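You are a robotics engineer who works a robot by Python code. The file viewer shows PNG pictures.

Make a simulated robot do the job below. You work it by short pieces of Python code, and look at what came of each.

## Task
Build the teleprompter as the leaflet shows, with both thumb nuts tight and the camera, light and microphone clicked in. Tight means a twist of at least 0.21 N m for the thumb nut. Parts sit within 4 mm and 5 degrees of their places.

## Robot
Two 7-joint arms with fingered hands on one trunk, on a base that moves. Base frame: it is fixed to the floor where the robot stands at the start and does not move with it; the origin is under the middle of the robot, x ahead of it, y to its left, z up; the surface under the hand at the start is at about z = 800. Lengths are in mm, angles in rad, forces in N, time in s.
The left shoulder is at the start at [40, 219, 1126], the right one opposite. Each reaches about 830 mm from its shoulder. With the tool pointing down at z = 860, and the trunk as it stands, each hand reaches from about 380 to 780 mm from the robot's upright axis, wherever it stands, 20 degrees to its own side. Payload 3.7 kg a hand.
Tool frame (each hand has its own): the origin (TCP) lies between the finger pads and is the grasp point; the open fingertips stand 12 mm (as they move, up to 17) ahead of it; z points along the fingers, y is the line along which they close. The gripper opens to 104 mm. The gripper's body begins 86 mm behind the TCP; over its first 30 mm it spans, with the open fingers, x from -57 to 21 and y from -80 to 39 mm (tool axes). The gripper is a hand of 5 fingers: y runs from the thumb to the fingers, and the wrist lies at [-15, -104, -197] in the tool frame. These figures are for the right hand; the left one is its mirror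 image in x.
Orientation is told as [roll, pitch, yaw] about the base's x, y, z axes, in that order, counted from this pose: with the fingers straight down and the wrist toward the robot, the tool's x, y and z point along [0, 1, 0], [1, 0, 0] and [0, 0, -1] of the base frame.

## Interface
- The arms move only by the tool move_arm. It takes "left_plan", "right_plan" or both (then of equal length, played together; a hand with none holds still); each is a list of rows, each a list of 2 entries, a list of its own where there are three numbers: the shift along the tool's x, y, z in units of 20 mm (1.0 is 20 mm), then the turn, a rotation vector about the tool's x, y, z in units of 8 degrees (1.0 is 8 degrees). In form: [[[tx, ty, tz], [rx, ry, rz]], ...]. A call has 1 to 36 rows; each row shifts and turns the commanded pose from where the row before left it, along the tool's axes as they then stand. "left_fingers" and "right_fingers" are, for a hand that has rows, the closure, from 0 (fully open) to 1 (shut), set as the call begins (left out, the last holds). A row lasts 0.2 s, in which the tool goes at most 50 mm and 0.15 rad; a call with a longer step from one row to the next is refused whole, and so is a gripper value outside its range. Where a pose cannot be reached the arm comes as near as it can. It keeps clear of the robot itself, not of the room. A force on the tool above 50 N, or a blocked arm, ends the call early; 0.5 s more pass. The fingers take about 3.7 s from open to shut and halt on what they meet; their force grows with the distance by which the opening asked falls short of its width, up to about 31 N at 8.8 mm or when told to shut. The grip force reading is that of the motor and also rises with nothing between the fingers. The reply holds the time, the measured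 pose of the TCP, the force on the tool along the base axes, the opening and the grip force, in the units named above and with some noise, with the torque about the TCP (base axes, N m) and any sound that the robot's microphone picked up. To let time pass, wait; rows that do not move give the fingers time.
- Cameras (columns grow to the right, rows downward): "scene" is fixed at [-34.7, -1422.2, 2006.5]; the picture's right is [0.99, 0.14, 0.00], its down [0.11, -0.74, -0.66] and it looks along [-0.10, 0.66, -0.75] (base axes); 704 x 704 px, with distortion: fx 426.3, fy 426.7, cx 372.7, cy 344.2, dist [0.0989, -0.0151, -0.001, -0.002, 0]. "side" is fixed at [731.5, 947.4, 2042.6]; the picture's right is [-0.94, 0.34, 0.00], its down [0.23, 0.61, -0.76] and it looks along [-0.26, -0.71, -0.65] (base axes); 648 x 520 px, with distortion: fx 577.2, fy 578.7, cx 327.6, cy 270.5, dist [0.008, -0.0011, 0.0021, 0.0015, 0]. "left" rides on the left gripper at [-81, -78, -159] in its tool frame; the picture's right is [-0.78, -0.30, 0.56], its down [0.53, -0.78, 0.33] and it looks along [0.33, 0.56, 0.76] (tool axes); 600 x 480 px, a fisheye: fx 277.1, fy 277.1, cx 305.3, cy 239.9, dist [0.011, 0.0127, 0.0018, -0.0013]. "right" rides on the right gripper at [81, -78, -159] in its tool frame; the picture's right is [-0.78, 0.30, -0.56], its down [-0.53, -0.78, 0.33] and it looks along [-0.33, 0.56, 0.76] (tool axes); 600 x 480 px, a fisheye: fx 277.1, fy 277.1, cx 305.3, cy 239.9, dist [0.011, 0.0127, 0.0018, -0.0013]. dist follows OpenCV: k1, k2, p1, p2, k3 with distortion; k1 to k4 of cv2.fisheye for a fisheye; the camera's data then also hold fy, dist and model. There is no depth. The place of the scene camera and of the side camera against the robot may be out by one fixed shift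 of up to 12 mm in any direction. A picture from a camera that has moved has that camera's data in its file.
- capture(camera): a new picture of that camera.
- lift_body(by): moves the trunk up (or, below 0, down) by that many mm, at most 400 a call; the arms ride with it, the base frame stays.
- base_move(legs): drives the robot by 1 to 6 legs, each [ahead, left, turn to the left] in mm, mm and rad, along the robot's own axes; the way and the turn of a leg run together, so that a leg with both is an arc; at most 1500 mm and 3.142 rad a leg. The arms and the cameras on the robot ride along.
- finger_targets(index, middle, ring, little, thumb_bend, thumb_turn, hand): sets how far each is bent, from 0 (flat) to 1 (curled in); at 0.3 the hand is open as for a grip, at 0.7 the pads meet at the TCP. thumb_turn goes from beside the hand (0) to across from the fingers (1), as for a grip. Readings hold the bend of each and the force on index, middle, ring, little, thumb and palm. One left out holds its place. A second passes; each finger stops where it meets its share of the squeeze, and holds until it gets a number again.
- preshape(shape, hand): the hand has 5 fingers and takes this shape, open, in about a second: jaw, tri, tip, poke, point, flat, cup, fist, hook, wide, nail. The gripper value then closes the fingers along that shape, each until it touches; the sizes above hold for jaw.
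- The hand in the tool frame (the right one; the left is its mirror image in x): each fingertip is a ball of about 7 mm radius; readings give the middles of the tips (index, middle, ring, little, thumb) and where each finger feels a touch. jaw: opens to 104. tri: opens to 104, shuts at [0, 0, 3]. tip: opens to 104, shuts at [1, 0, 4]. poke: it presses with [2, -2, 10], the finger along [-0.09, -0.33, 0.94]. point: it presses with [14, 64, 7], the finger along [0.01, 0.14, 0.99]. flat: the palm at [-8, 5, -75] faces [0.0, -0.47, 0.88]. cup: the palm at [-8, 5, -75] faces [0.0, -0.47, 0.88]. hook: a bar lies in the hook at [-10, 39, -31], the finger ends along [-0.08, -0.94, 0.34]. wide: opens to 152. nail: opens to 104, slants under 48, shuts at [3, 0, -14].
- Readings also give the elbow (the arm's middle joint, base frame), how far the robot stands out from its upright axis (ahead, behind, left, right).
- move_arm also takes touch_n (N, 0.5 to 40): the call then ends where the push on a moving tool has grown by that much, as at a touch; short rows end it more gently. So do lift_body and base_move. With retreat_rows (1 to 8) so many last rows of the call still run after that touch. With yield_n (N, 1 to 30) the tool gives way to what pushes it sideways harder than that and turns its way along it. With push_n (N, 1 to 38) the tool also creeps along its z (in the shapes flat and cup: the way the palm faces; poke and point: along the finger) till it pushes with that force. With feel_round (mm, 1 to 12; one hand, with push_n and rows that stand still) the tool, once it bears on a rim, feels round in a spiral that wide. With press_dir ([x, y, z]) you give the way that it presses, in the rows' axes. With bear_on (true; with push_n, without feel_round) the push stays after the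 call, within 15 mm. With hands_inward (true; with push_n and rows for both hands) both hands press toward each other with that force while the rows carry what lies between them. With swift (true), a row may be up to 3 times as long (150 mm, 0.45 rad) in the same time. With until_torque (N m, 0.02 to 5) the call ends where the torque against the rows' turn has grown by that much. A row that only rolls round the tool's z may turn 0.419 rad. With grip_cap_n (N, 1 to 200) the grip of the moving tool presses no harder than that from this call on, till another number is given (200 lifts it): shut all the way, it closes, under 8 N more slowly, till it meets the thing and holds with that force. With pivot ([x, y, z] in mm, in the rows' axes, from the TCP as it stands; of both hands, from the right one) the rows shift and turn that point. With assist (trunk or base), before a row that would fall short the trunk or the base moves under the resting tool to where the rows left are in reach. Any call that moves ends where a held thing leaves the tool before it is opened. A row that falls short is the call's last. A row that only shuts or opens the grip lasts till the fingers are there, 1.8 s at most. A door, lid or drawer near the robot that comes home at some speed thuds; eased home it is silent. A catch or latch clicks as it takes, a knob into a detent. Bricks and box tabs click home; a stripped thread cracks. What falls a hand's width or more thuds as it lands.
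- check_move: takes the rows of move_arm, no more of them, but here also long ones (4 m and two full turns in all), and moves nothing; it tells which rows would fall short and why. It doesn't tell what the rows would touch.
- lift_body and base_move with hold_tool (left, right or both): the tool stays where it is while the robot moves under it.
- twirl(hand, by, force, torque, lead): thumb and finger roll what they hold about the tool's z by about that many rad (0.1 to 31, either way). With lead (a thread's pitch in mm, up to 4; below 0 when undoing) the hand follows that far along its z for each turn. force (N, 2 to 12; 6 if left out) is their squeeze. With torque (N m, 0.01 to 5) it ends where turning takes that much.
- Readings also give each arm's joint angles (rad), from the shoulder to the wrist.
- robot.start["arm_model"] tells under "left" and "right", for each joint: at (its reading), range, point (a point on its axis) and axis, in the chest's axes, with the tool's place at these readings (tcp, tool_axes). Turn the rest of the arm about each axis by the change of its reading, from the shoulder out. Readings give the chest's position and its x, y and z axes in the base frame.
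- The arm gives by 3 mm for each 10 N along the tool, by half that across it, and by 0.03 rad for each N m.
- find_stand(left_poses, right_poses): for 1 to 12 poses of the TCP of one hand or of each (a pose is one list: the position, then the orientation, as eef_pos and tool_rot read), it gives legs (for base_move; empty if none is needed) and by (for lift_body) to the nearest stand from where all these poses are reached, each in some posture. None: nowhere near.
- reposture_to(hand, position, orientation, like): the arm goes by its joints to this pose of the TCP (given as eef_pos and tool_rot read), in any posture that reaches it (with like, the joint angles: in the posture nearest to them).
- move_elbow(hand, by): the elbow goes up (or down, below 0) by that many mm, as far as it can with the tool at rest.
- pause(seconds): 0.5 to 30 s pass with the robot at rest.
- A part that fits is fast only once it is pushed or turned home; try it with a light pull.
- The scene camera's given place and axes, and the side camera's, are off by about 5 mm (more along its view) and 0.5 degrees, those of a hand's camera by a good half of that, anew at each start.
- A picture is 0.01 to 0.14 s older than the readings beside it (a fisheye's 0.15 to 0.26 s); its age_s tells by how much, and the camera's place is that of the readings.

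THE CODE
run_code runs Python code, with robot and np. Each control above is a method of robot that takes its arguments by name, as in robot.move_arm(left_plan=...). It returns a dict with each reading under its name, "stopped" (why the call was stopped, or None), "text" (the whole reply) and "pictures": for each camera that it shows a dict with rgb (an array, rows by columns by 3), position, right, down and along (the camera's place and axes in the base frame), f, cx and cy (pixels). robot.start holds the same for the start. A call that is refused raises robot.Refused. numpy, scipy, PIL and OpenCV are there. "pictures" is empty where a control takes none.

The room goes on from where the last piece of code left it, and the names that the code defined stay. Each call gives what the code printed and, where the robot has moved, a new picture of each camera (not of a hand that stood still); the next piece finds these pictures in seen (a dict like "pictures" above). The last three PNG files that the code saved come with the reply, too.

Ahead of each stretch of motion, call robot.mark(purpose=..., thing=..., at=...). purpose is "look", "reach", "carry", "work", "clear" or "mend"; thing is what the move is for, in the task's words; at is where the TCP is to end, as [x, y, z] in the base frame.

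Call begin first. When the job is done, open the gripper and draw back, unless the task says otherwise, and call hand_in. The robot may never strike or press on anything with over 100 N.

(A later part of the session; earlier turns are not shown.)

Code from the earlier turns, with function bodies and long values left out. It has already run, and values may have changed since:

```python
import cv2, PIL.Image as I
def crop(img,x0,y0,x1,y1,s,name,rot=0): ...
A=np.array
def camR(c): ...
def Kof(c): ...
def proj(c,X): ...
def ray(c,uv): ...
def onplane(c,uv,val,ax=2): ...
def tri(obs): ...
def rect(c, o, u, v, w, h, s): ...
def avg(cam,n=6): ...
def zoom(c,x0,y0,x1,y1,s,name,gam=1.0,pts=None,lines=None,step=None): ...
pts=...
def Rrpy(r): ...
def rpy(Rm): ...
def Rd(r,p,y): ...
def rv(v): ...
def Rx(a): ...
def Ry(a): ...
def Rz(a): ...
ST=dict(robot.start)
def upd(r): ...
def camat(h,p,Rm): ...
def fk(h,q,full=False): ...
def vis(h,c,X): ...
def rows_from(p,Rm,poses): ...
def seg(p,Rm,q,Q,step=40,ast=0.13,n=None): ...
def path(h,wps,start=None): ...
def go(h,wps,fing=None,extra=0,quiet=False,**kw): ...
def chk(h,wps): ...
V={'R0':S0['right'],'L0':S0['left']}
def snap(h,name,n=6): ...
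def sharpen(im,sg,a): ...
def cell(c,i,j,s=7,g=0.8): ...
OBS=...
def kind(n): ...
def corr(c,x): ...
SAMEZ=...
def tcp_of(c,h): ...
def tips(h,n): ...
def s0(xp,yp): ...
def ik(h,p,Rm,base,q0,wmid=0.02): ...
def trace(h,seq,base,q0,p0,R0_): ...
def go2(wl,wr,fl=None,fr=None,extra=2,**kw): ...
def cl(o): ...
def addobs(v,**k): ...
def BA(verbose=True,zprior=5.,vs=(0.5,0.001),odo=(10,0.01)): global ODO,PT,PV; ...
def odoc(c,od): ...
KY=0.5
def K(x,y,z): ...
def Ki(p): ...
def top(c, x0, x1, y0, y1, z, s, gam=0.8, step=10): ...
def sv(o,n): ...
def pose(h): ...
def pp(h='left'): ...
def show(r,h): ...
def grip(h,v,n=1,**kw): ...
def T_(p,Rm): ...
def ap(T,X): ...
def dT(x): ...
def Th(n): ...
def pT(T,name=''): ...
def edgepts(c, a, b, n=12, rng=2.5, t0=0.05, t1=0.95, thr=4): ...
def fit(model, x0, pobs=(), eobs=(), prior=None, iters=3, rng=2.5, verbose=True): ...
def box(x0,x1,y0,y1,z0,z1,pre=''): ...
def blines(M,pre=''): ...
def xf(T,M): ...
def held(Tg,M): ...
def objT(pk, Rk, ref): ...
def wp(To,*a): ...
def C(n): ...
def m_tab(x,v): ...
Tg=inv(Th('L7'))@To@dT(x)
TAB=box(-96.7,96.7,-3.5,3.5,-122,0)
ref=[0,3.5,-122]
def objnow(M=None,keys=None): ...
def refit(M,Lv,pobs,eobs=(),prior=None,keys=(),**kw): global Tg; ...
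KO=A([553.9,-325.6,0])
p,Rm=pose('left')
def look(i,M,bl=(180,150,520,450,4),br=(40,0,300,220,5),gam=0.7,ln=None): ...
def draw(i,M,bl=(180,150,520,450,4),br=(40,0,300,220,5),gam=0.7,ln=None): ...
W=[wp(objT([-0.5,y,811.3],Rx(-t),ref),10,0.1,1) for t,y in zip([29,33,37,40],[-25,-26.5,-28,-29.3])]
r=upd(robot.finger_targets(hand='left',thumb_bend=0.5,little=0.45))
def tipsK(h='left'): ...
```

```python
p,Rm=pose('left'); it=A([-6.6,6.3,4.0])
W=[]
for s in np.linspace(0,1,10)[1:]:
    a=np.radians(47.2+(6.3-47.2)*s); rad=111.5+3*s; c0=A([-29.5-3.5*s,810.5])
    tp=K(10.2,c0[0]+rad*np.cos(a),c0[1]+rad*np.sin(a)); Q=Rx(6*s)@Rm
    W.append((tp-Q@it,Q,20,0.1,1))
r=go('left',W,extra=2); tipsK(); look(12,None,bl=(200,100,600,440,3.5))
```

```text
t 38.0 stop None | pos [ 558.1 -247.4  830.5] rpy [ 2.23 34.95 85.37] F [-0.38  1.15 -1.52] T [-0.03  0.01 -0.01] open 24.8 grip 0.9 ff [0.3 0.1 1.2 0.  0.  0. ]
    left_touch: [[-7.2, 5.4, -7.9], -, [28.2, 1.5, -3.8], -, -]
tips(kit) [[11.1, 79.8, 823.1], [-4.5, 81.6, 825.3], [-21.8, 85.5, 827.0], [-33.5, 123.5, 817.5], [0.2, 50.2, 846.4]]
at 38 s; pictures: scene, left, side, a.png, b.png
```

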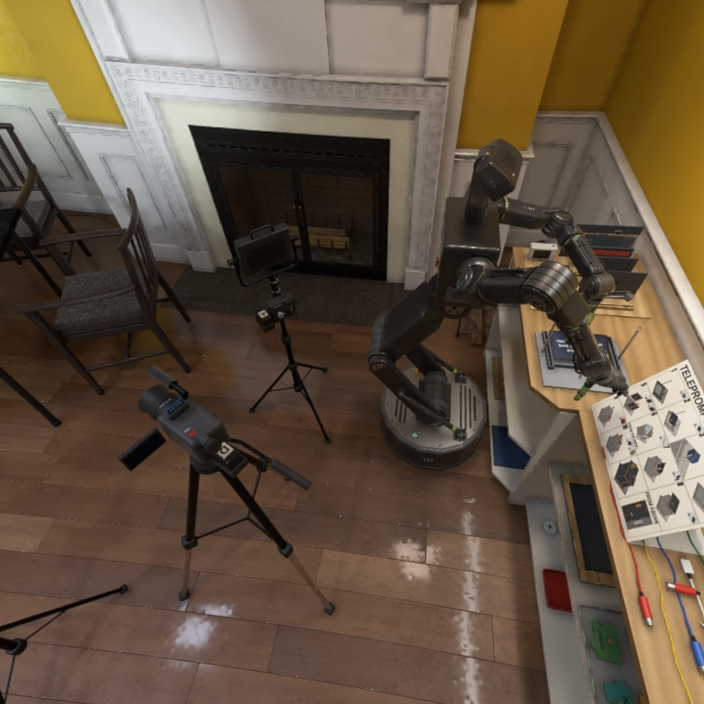

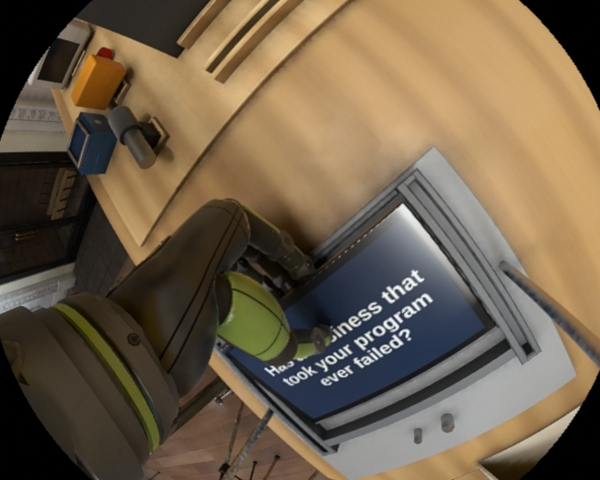

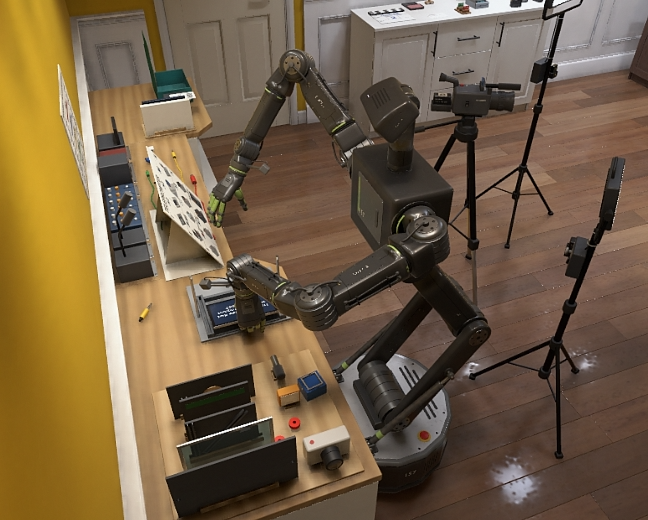

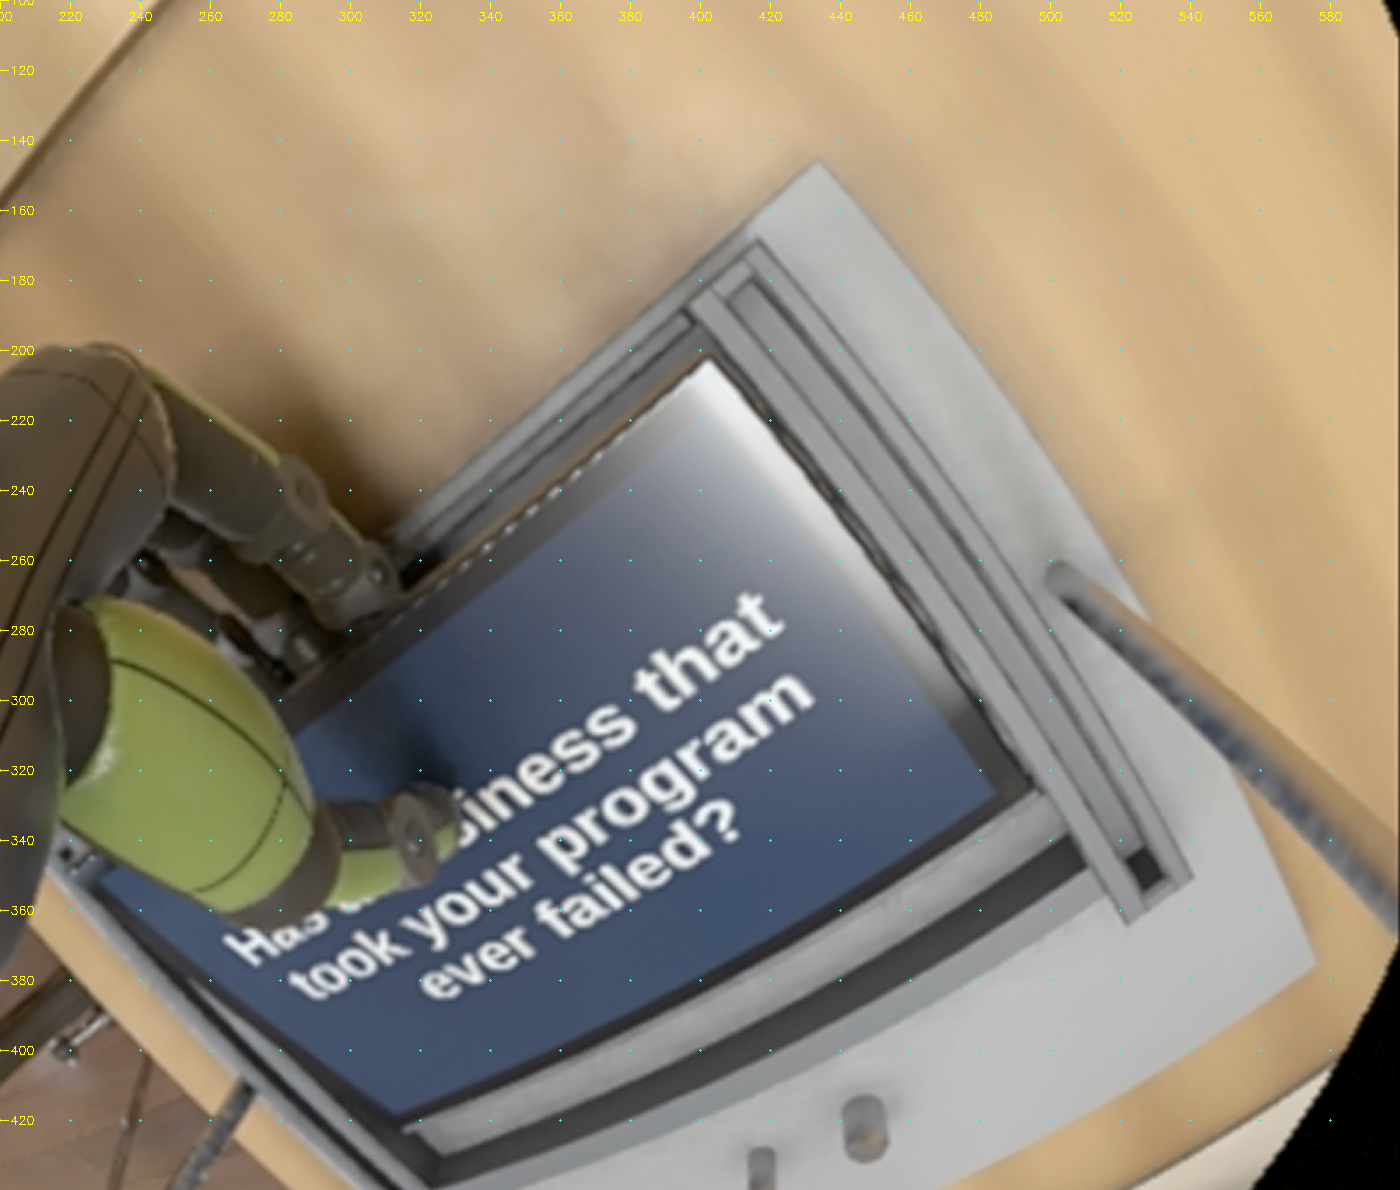

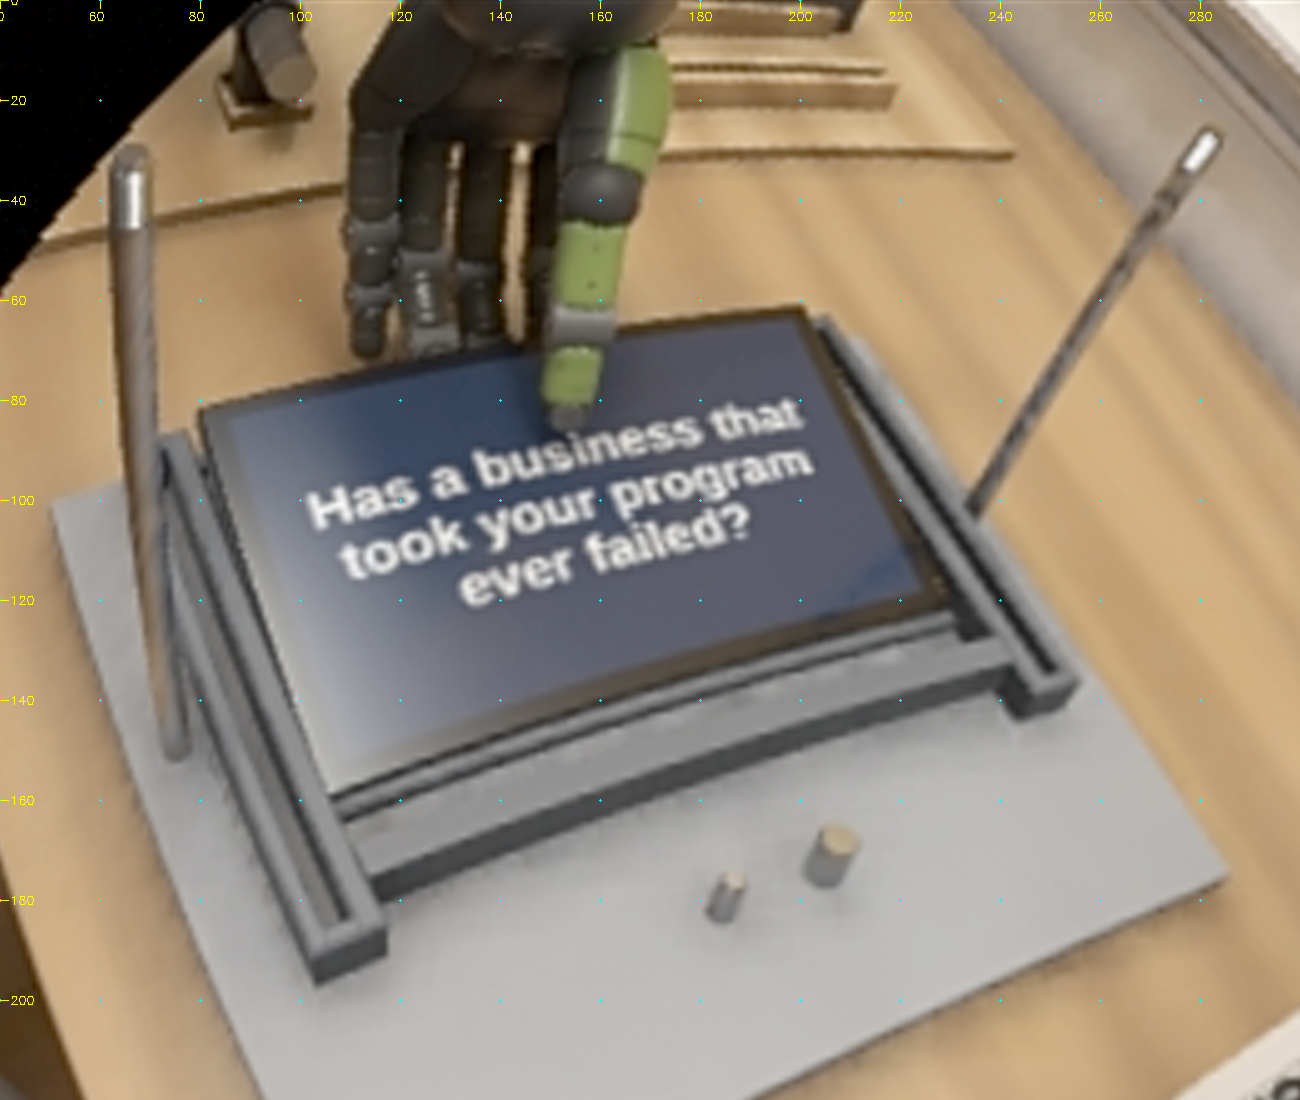

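```python
p,Rm=pose('left'); W=[]
for s in np.linspace(0,1,7)[1:]:
    tp=K(10.8,79.8+22*s,823-1.0*min(1,2*s)); Q=Rx(8*s)@Rm; W.append((tp-Q@it,Q,20,0.1,1))
robot.mark(purpose='clear',thing='tablet',at=list(W[-1][0]))
r=go('left',W,extra=2); tipsK(); look(13,None,bl=(200,100,600,440,3.5))
sv(top(C('L13'),-145,145,-60,110,817,5),'c.png')
```

```text
t 39.7 stop None | pos [ 556.8 -226.4  829.9] rpy [ 2.86 26.93 85.6 ] F [0.3  0.24 0.54] T [0.03 0.01 0.  ] open 25.3 grip 0.0 ff [0.1 0.  0.  0.  0.  0. ]
tips(kit) [[9.6, 103.8, 823.7], [-6.1, 105.3, 826.1], [-24.2, 107.6, 829.7], [-35.1, 147.8, 824.1], [-1.6, 70.0, 843.2]]
at 40 s; pictures: scene, left, side, a.png, b.png, c.png
```

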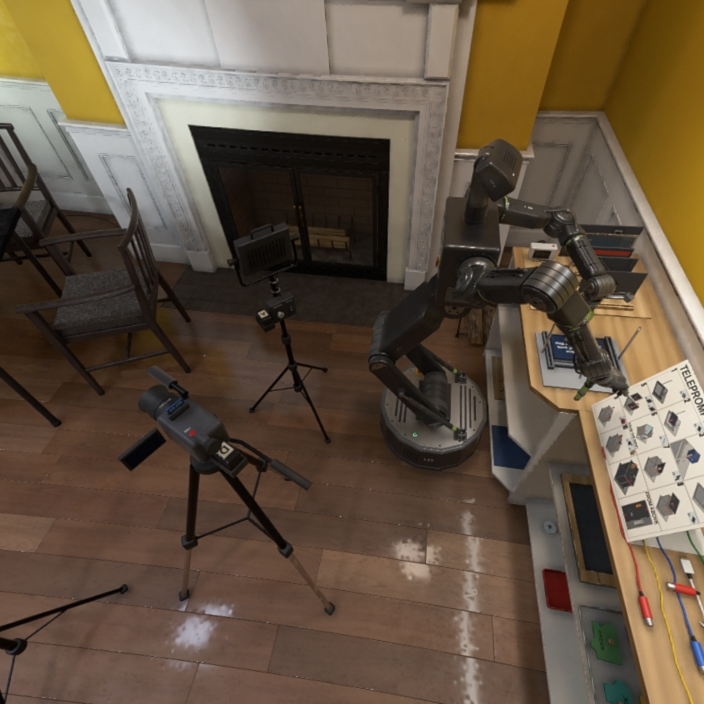

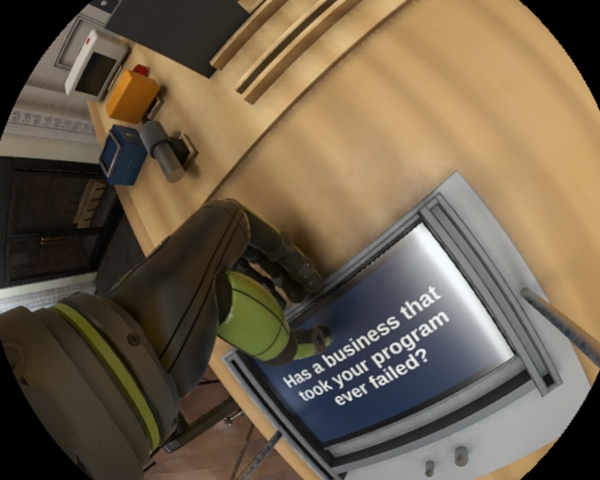

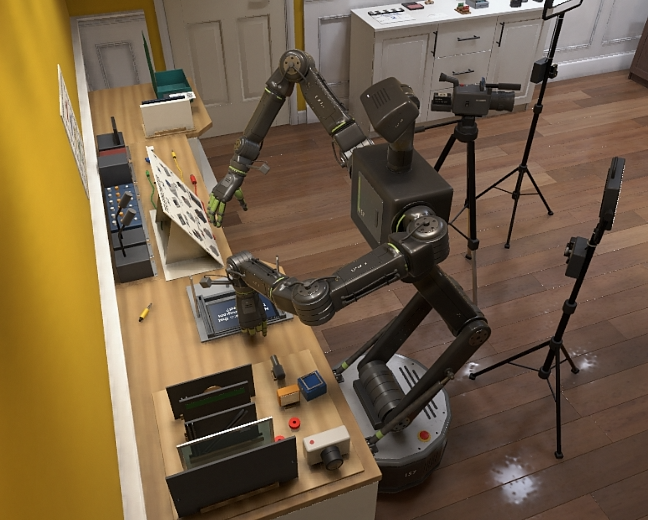

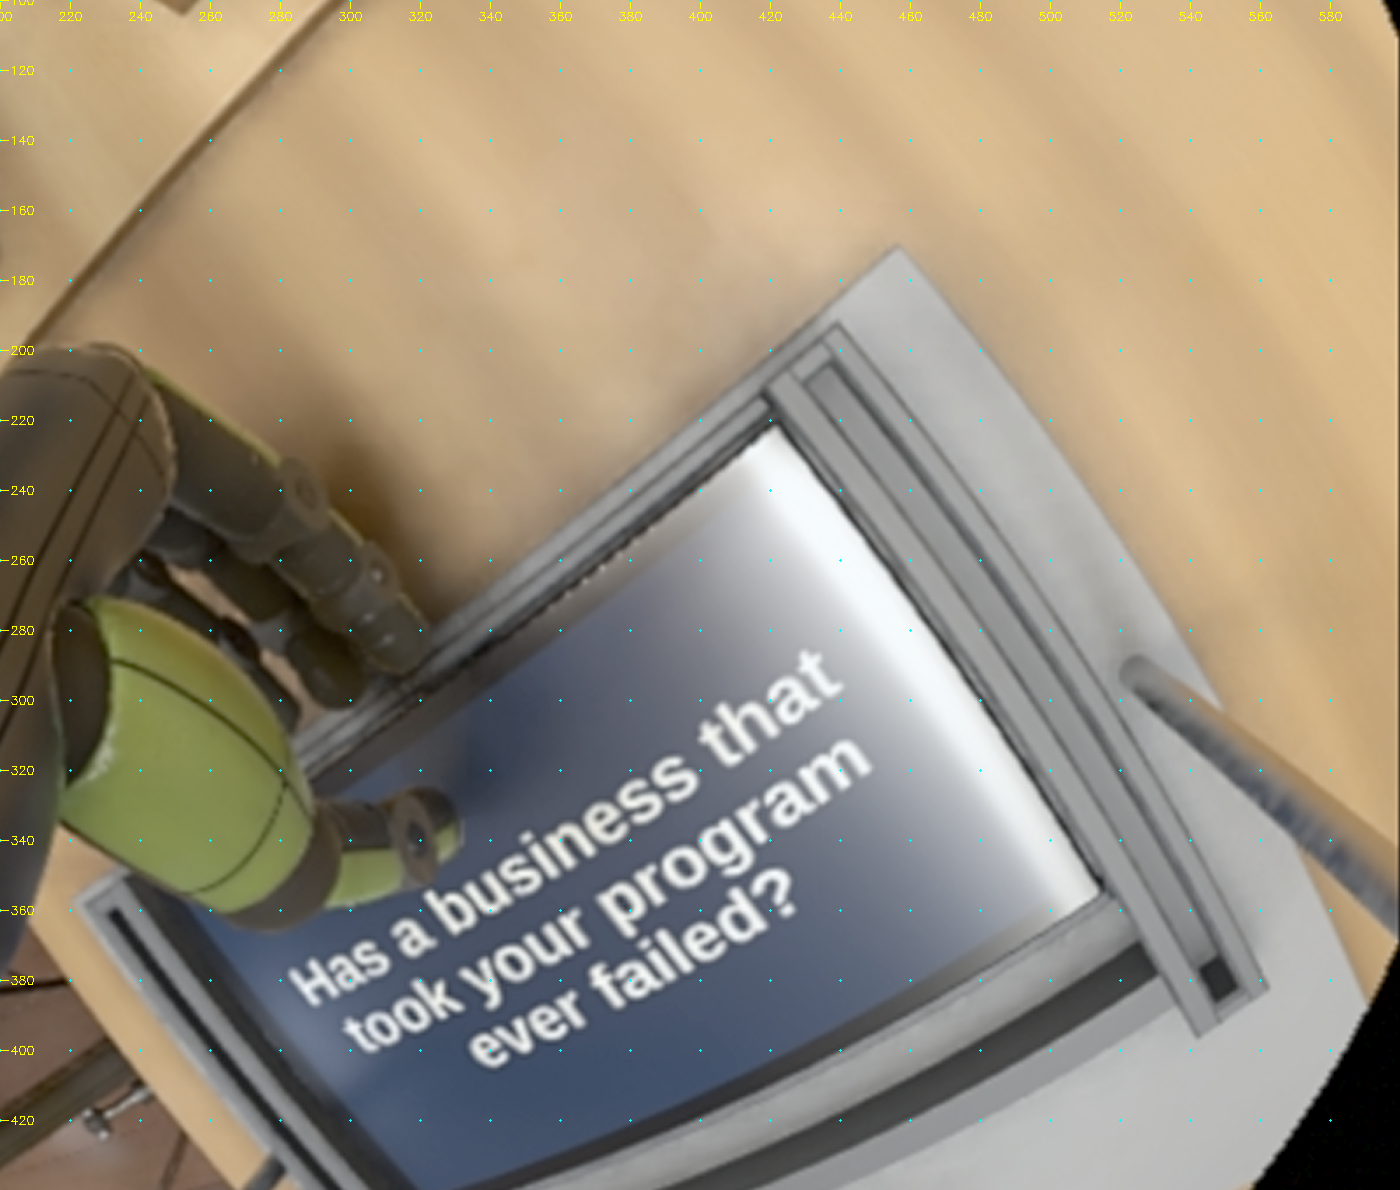

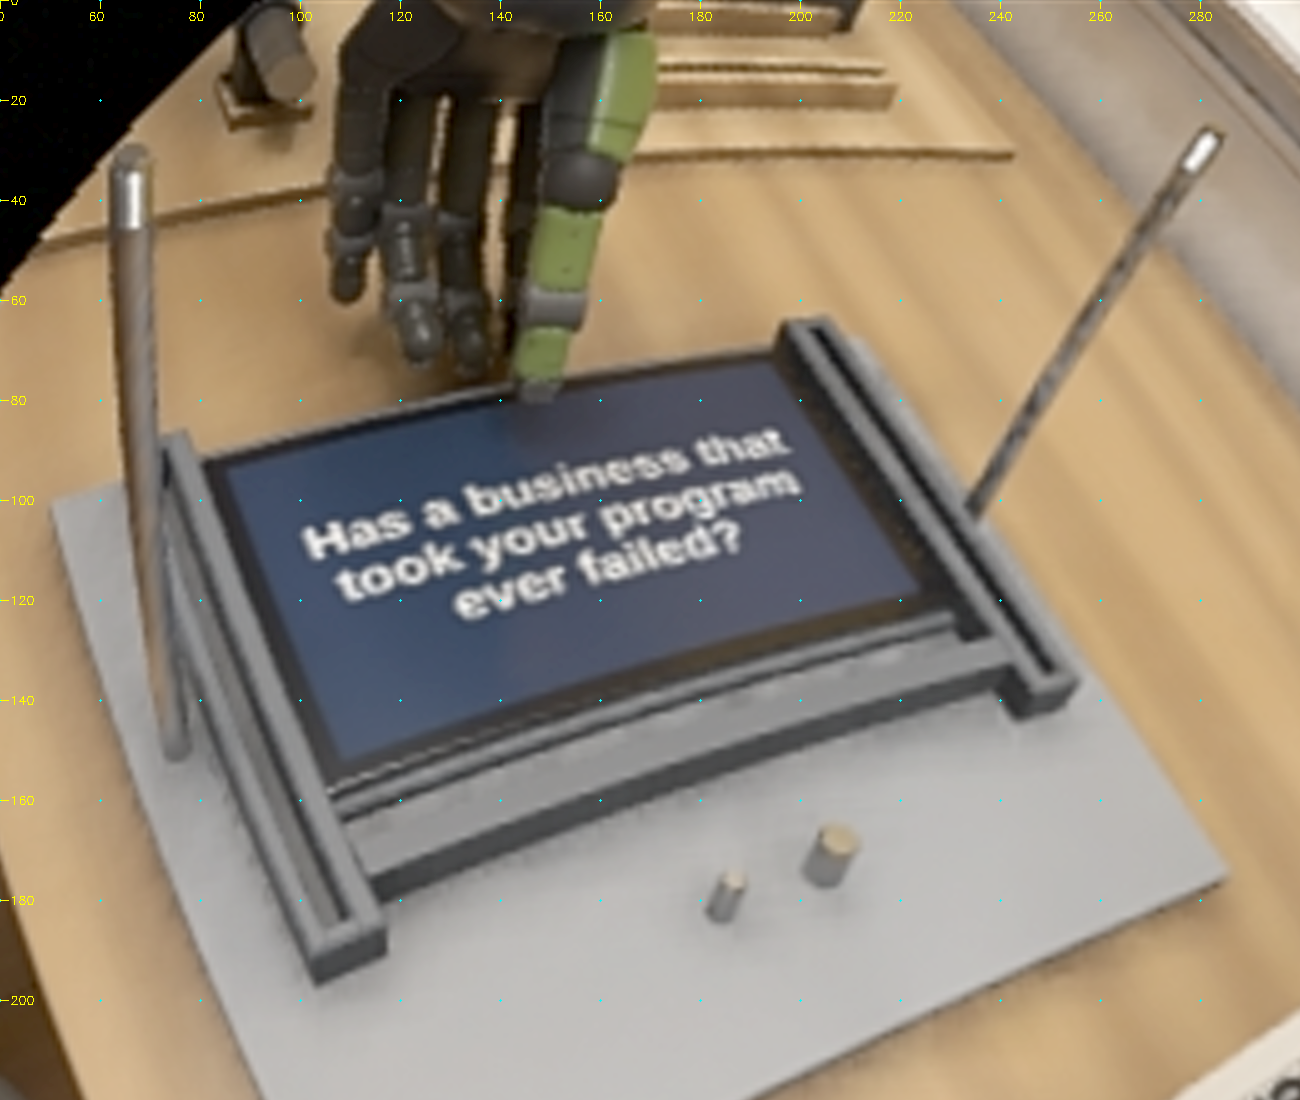

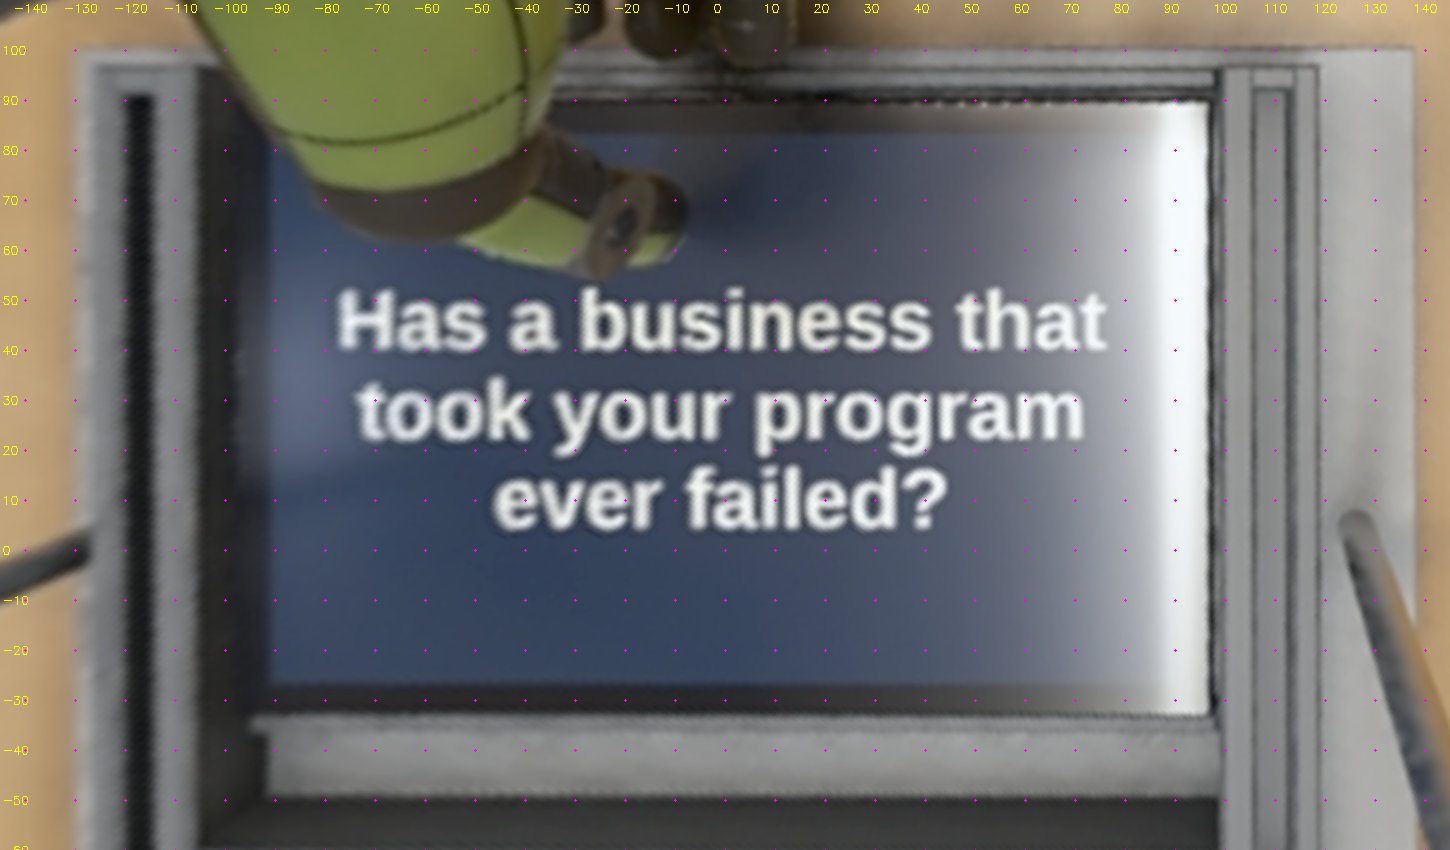

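```python
sv(top(C('R13'),-145,145,-60,110,817,5),'c.png')
def around(n,X,half,s,gam=0.7,**kw):
    c=C(n); u=proj(c,X)[0]; x0,y0=int(u[0]-half),int(u[1]-half); o=zoom(c,x0,y0,x0+2*half,y0+2*half,s,None,gam,**kw); cv2.putText(o,n,(o.shape[1]-60,o.shape[0]-10),0,0.7,(255,0,0),2); return o
def mosaic(ims,k=3):
    while len(ims)%k: ims.append(ims[0]*0)
    return np.vstack([np.hstack(ims[i:i+k]) for i in range(0,len(ims),k)])
for k in 'abcd': print(k,tri([(C('L0'),pts['blue '+k][0][1]),(C('R0'),pts['blue '+k][1][1])]))
sv(mosaic([around(n,[452,45,825],38,7,0.55) for n in ['L0','R0','L2','L7','L11','L13']]),'a.png')
sv(mosaic([around(n,[485,238,845],48,5.5,0.65) for n in ['L0','R0','L2','L7','L11','L13']]),'b.png')
```

```text
a (array([481.09,  23.73, 842.35]), [0.5, 0.5])
b (array([472.9 ,  75.73, 840.23]), [0.1, 0.1])
c (array([416.51,  65.47, 844.77]), [0.4, 0.3])
d (array([425.67,  13.57, 843.81]), [0.0, 0.0])
at 40 s; pictures: c.png, a.png, b.png
```

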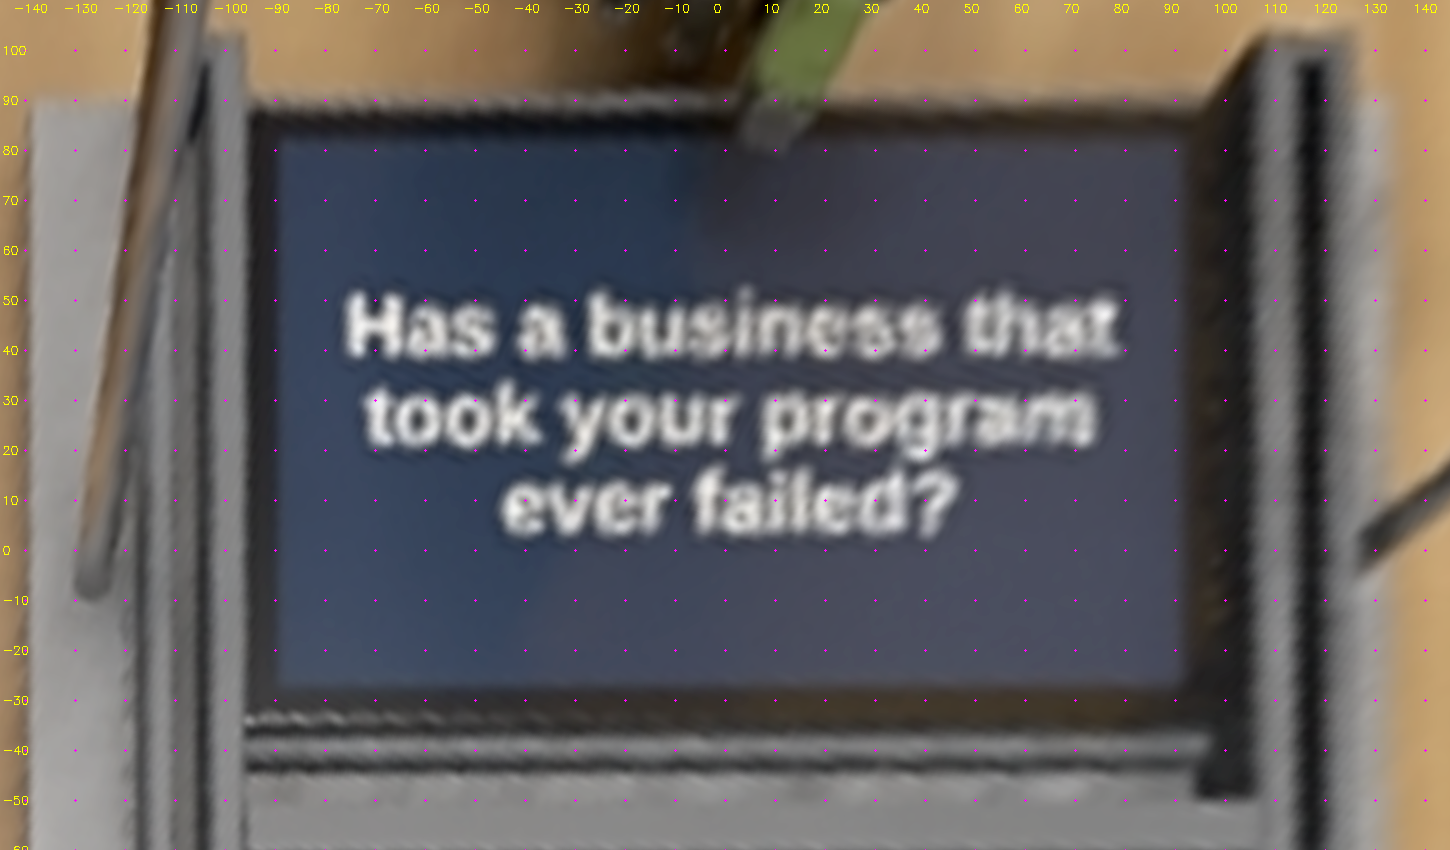

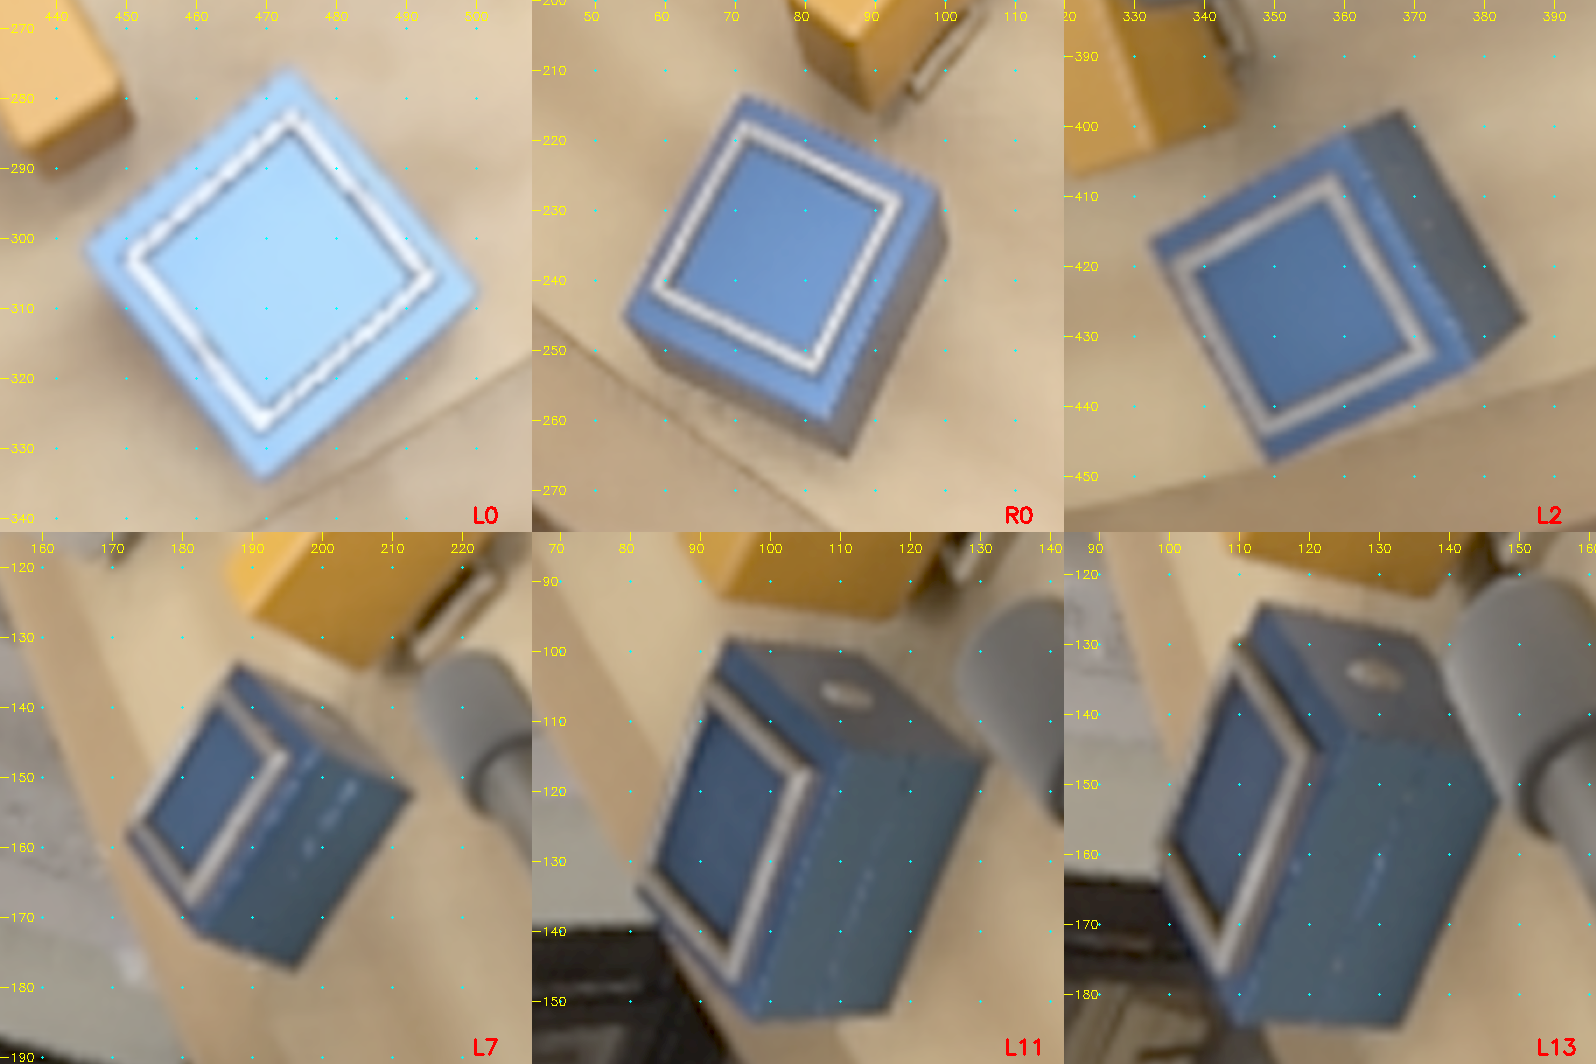

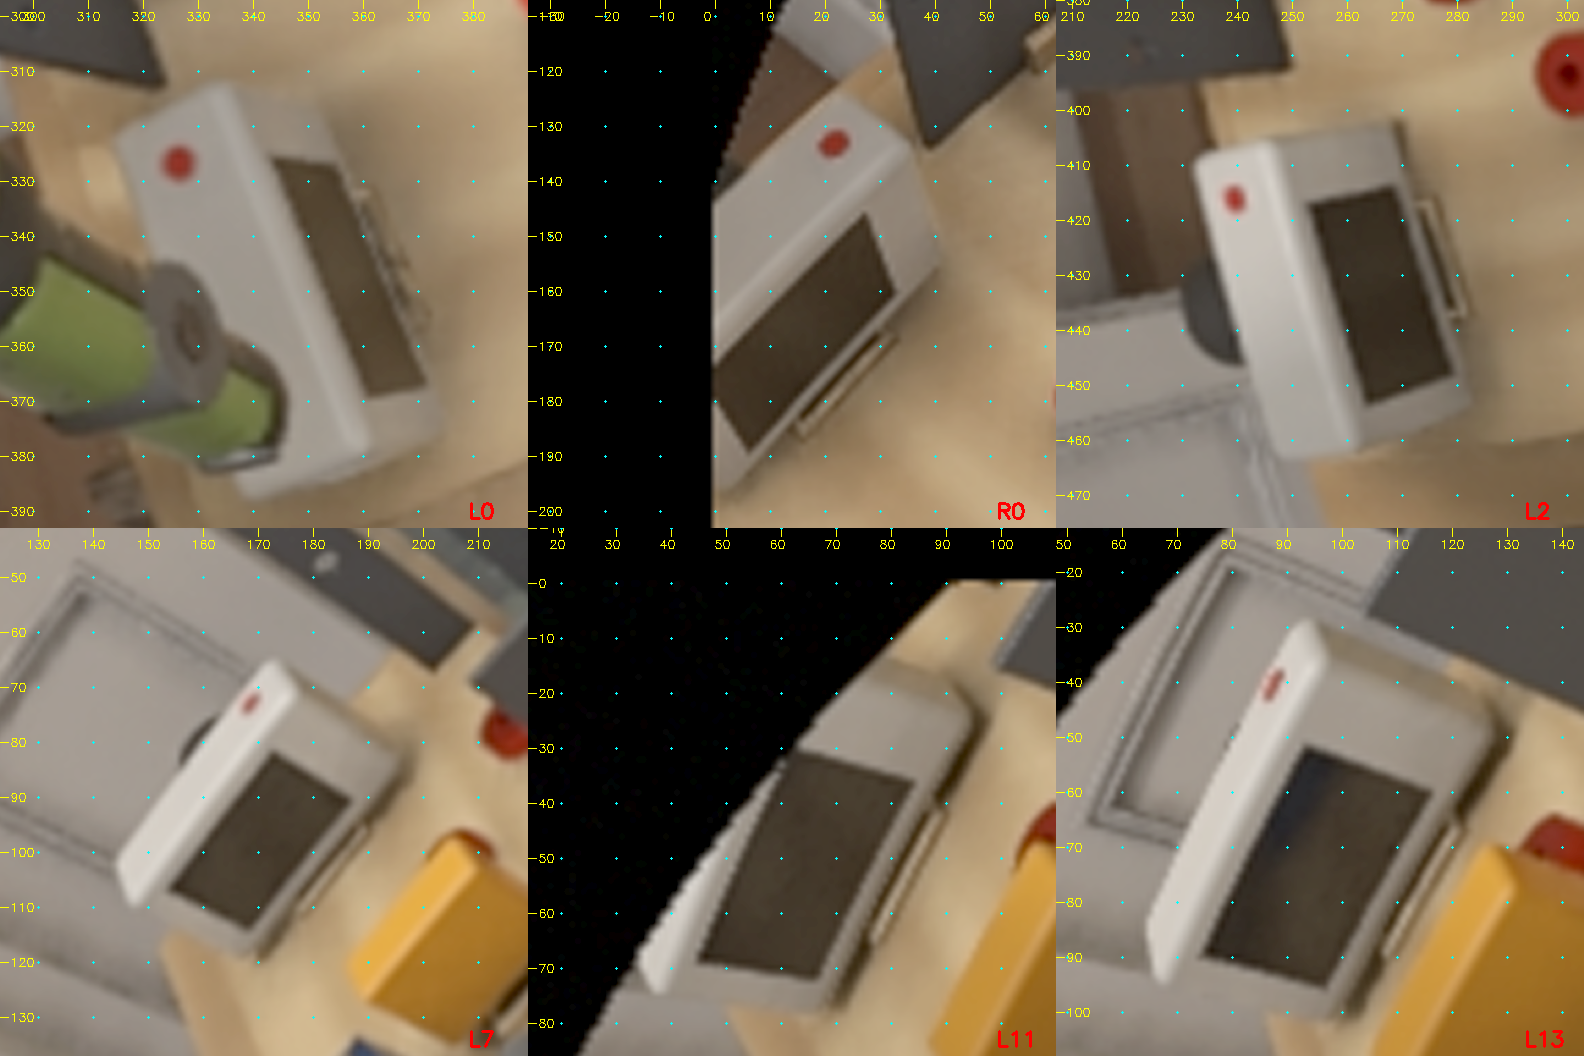

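```python
for v,q in dict(L0=[(473.5,282.7),(451,303),(469.3,326),(493,305.5)],R0=[(92.7,229),(71.2,218),(59.3,240.7),(81,252)],L2=[(357.5,408.3),(336.7,420.3),(349,443),(371.3,432.3)],
  L7=[(194,147.5),(185.5,137.3),(173,157.7),(181,167.5)],L11=[(104.5,117.5),(91.7,104.7),(82,133.7),(94.5,146)],L13=[(118.7,145.3),(110,131),(99.3,161),(107.5,176.3)]).items():
    addobs(v,**{'rim'+k:u for k,u in zip('abcd',q)})
SAMEZ+= [['rima','rimb','rimc','rimd'],['rba','rbd']]
addobs('R0',rba=(100.5,234.5),rbd=(86,265.7),rtb=(71.3,213.3),rtc=(53.8,245)); addobs('L2',rba=(368.3,397.3),rbd=(386,427.5),rtb=(332,416.5),rtc=(349.3,448.3))
addobs('L7',rba=(213,152.5),rbd=(196.3,178),rtb=(187.7,133.5)); addobs('L11',rba=(131,116),rbd=(116.7,151.7),rtb=(93.7,98),pNR=(343,412.5),pegB=(420,349),pegS=(396.3,362.7),tblA=(324.5,414.7),tblB=(397,424))
addobs('L13',rba=(147.3,152),rbd=(133,185),rtb=(113,124),pFL=(456.5,170)); addobs('L0',rtb=(443.7,302),rtc=(469.5,335))
addobs('L12',pFL=(433.7,145.5),pFR=(576,375),pegB=(447.3,427))
addobs('L9',pNR=(348.5,436),pegB=(426,354.8),pegS=(402.5,370.5),rodF=(477.7,181)); addobs('L10',pNR=(341.5,429.7),pegB=(422.7,360.8),pegS=(397.7,374.5),rodF=(495.7,210.3))
# camera screen corners
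addobs('L0',sc1=(343.3,325.5),sc2=(354.7,327),sc3=(371.3,367.5),sc4=(361,369)); addobs('L2',sc1=(252.7,417.2),sc2=(268.5,413.6),sc3=(279.2,448),sc4=(263.2,453.5))
addobs('L7',sc1=(172.7,81.7),sc2=(187,90.7),sc3=(168,114.2),sc4=(153.5,106.3)); addobs('L13',sc1=(93.3,51.3),sc2=(116.5,60),sc3=(97,96),sc4=(74.7,89.2)); addobs('R0',sc1=(27.3,145.5),sc2=(33,160.5),sc3=(6.3,190))
addobs('L11',sc2=(84.4,36),sc3=(66.5,72.3),sc4=(44.8,68.5))
# text features
def textmatch(va,vb,pts_,z=817):
    for i,(x,y) in enumerate(pts_):
        g=lambda v,h: cv2.GaussianBlur(cv2.cvtColor(rect(C(v),K(x-h,y+h,z),Rz(KY)[:,0],-Rz(KY)[:,1],2*h,2*h,5),cv2.COLOR_RGB2GRAY),(0,0),3)
        m=cv2.matchTemplate(g(vb,17),g(va,12),cv2.TM_CCOEFF_NORMED); _,mx,_,l=cv2.minMaxLoc(m); dx,dy=l[0]/5-5,5-l[1]/5
        print(i,round(mx,2),round(dx,1),round(dy,1),end=' | ')
        if mx>0.8: OBS.setdefault('tx%d'%i,{})[vb]=tuple(proj(C(vb),K(x+dx,y+dy,z))[0]); OBS['tx%d'%i][va]=tuple(proj(C(va),K(x,y,z))[0])
V['R13b']=V['R13']; textmatch('L13','R13',[(-66,38),(64,38),(-35,14),(35,14)])
for i in range(4): OBS['tx%d'%i]['R4']=OBS['tx%d'%i].pop('R13')
import inspect
BA(['pFL','pNL','pNR','pFR','rodN','rodF','pegB','pegS','tblA','rima','rimb','rimc','rimd','rba','rbd','rtb','rtc','sc1','sc2','sc3','sc4','tx0','tx1','tx2','tx3','button'],odo=(0.01,1e-5))
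```

```text
0 0.97 1.6 -1.0 | 1 0.86 1.6 -0.8 | 2 0.97 1.6 -0.8 | 3 0.92 1.6 -0.6 | cost 257.8473911955494 odo [-0. -0.] 6.806064000762542e-06
L [ 1.85 -2.42 -7.66] [0.04 0.04 0.08] sd [0.58 0.42 0.6 ] [0.06 0.06 0.06]
R [-0.45  2.29 -4.75] [ 0.18  0.1  -0.08] sd [0.59 0.66 0.75] [0.08 0.08 0.07]
SD [-2.42 -0.29 -6.95] [-0.04 -0.09 -0.14] sd [2.57 2.9  2.44] [0.09 0.09 0.1 ]
SC [ 9.22 -5.11 -6.32] [-0.3  -0.36  0.37] sd [3.32 3.44 3.27] [0.11 0.11 0.1 ]
L0 [-0.48 -0.1   0.12] [-0.01  0.02  0.01]
L1 [ 0.3  -0.05  0.17] [-0.02 -0.03  0.04]
L10 [0.32 1.01 0.21] [-0.01  0.02  0.03]
L11 [0.39 0.22 1.07] [ 0.04  0.01 -0.07]
L12 [-0.03  0.86  0.26] [0.03 0.02 0.02]
L13 [ 0.34 -1.1  -0.2 ] [-0.05  0.   -0.11]
L2 [ 0.22  0.26 -0.68] [ 0.01  0.02 -0.  ]
L3 [ 1.15 -0.74 -0.23] [-0.05 -0.08  0.01]
L4 [-0.48  0.03  0.22] [ 0.   -0.01  0.02]
L7 [-0.21 -0.09 -1.1 ] [-0.   -0.01 -0.01]
L9 [-0.64  0.1  -0.32] [ 0.02  0.02 -0.01]
R0 [-0.3  -0.11  0.17] [-0.04  0.03  0.06]
R1 [ 1.87 -1.92  0.62] [-0.06  0.24 -0.01]
R2 [-2.    5.02  0.87] [0.1  0.2  0.41]
R3 [0.47 0.07 0.13] [ 0.04 -0.04 -0.02]
R4 [-0.42 -0.33 -0.12] [ 0.01 -0.01 -0.01]
pFL [ 693.43 -225.55  809.02] {'L1': 0.3, 'R0': 0.3, 'R1': 0.5, 'SD0': 0.7, 'SC0': 0.4, 'L2': 0.2, 'L3': 0.4, 'L7': 0.4, 'L13': 0.7, 'L12': 0.3}
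pNL [ 414.38 -227.91  808.85] {'R0': 0.5, 'R1': 0.7, 'SD0': 0.3, 'SC0': 0.4, 'L2': 0.4, 'R4': 0.1}
pNR [ 416.8  -476.66  808.86] {'R0': 0.2, 'R1': 0.4, 'SD0': 0.2, 'SC0': 0.3, 'R4': 0.3, 'L7': 0.2, 'L11': 0.3, 'L9': 0.0, 'L10': 0.6}
pFR [ 695.31 -474.79  809.44] {'R1': 0.2, 'SD0': 0.5, 'L2': 0.1, 'R4': 0.4, 'L12': 0.4}
rodN [ 427.54 -327.27  973.47] {'R0': 0.8, 'R1': 0.2, 'SD0': 0.4, 'SC0': 0.3, 'R4': 0.3}
rodF [ 681.64 -325.23  972.74] {'R1': 0.3, 'SD0': 1.0, 'SC0': 0.2, 'L2': 0.6, 'R4': 0.7, 'L7': 0.3, 'L9': 0.2, 'L10': 0.3}
pegB [ 570.53 -427.78  824.96] {'R1': 0.2, 'SC0': 0.2, 'SD0': 0.1, 'L2': 0.6, 'R4': 0.1, 'L7': 0.3, 'L11': 0.3, 'L12': 0.7, 'L9': 0.3, 'L10': 0.2}
pegS [ 538.6  -427.81  825.06] {'R1': 0.5, 'SC0': 0.5, 'SD0': 0.2, 'R4': 0.5, 'L7': 0.2, 'L11': 0.4, 'L9': 0.1, 'L10': 0.1}
tblA [ 378.15 -475.12  799.  ] {'R0': 0.3, 'R1': 0.3, 'SD0': 0.9, 'R4': 0.3, 'L11': 0.9}
button [513.46 234.73 879.05] {'L0': 0.2, 'R0': 0.3, 'SD0': 0.1, 'SC0': 0.0, 'L2': 0.1}
rima [472.58  28.15 847.  ] {'L0': 0.2, 'R0': 0.5, 'L2': 0.1, 'L7': 0.3, 'L11': 0.1, 'L13': 0.9}
rimb [465.6   67.91 846.61] {'L0': 0.3, 'R0': 0.4, 'L2': 0.7, 'L7': 0.5, 'L11': 0.3, 'L13': 0.4}
rimc [424.64  59.75 846.98] {'L0': 1.1, 'R0': 1.3, 'L2': 0.6, 'L7': 0.9, 'L11': 1.2, 'L13': 1.3}
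rimd [431.83  20.69 847.15] {'L0': 0.6, 'R0': 0.5, 'L2': 0.2, 'L7': 0.3, 'L11': 0.1, 'L13': 0.4}
rba [481.12  22.86 809.11] {'R0': 0.3, 'L2': 0.4, 'L7': 0.3, 'L11': 0.6, 'L13': 4.5}
rbd [425.8   13.4  808.74] {'R0': 0.7, 'L2': 0.1, 'L7': 0.1, 'L11': 0.1, 'L13': 0.3}
rtb [472.24  75.53 842.81] {'R0': 0.2, 'L2': 0.1, 'L7': 0.1, 'L11': 0.1, 'L13': 0.1, 'L0': 0.2}
rtc [415.84  65.78 842.85] {'R0': 0.3, 'L2': 0.2, 'L0': 0.3}
sc1 [507.14 215.2  866.69] {'L0': 0.1, 'L2': 0.3, 'L7': 0.2, 'L13': 0.2, 'R0': 0.3}
sc2 [507.38 215.19 824.12] {'L0': 0.4, 'L2': 0.1, 'L7': 0.3, 'L13': 0.1, 'R0': 0.2, 'L11': 0.2}
sc3 [437.99 214.9  823.68] {'L0': 0.4, 'L2': 0.2, 'L7': 0.5, 'L13': 0.1, 'R0': 0.8, 'L11': 0.1}
sc4 [438.97 214.62 866.59] {'L0': 0.4, 'L2': 0.2, 'L7': 0.4, 'L13': 0.4, 'L11': 0.1}
tx0 [ 488.82 -288.82  818.63] {'L13': 0.1, 'R4': 0.1}
tx1 [ 618.61 -287.81  819.27] {'L13': 0.0, 'R4': 0.1}
tx2 [ 520.03 -312.48  818.77] {'L13': 0.1, 'R4': 0.1}
tx3 [ 589.91 -311.86  819.14] {'L13': 0.0, 'R4': 0.1}
at 40 s; pictures: none, as the robot has not moved
```

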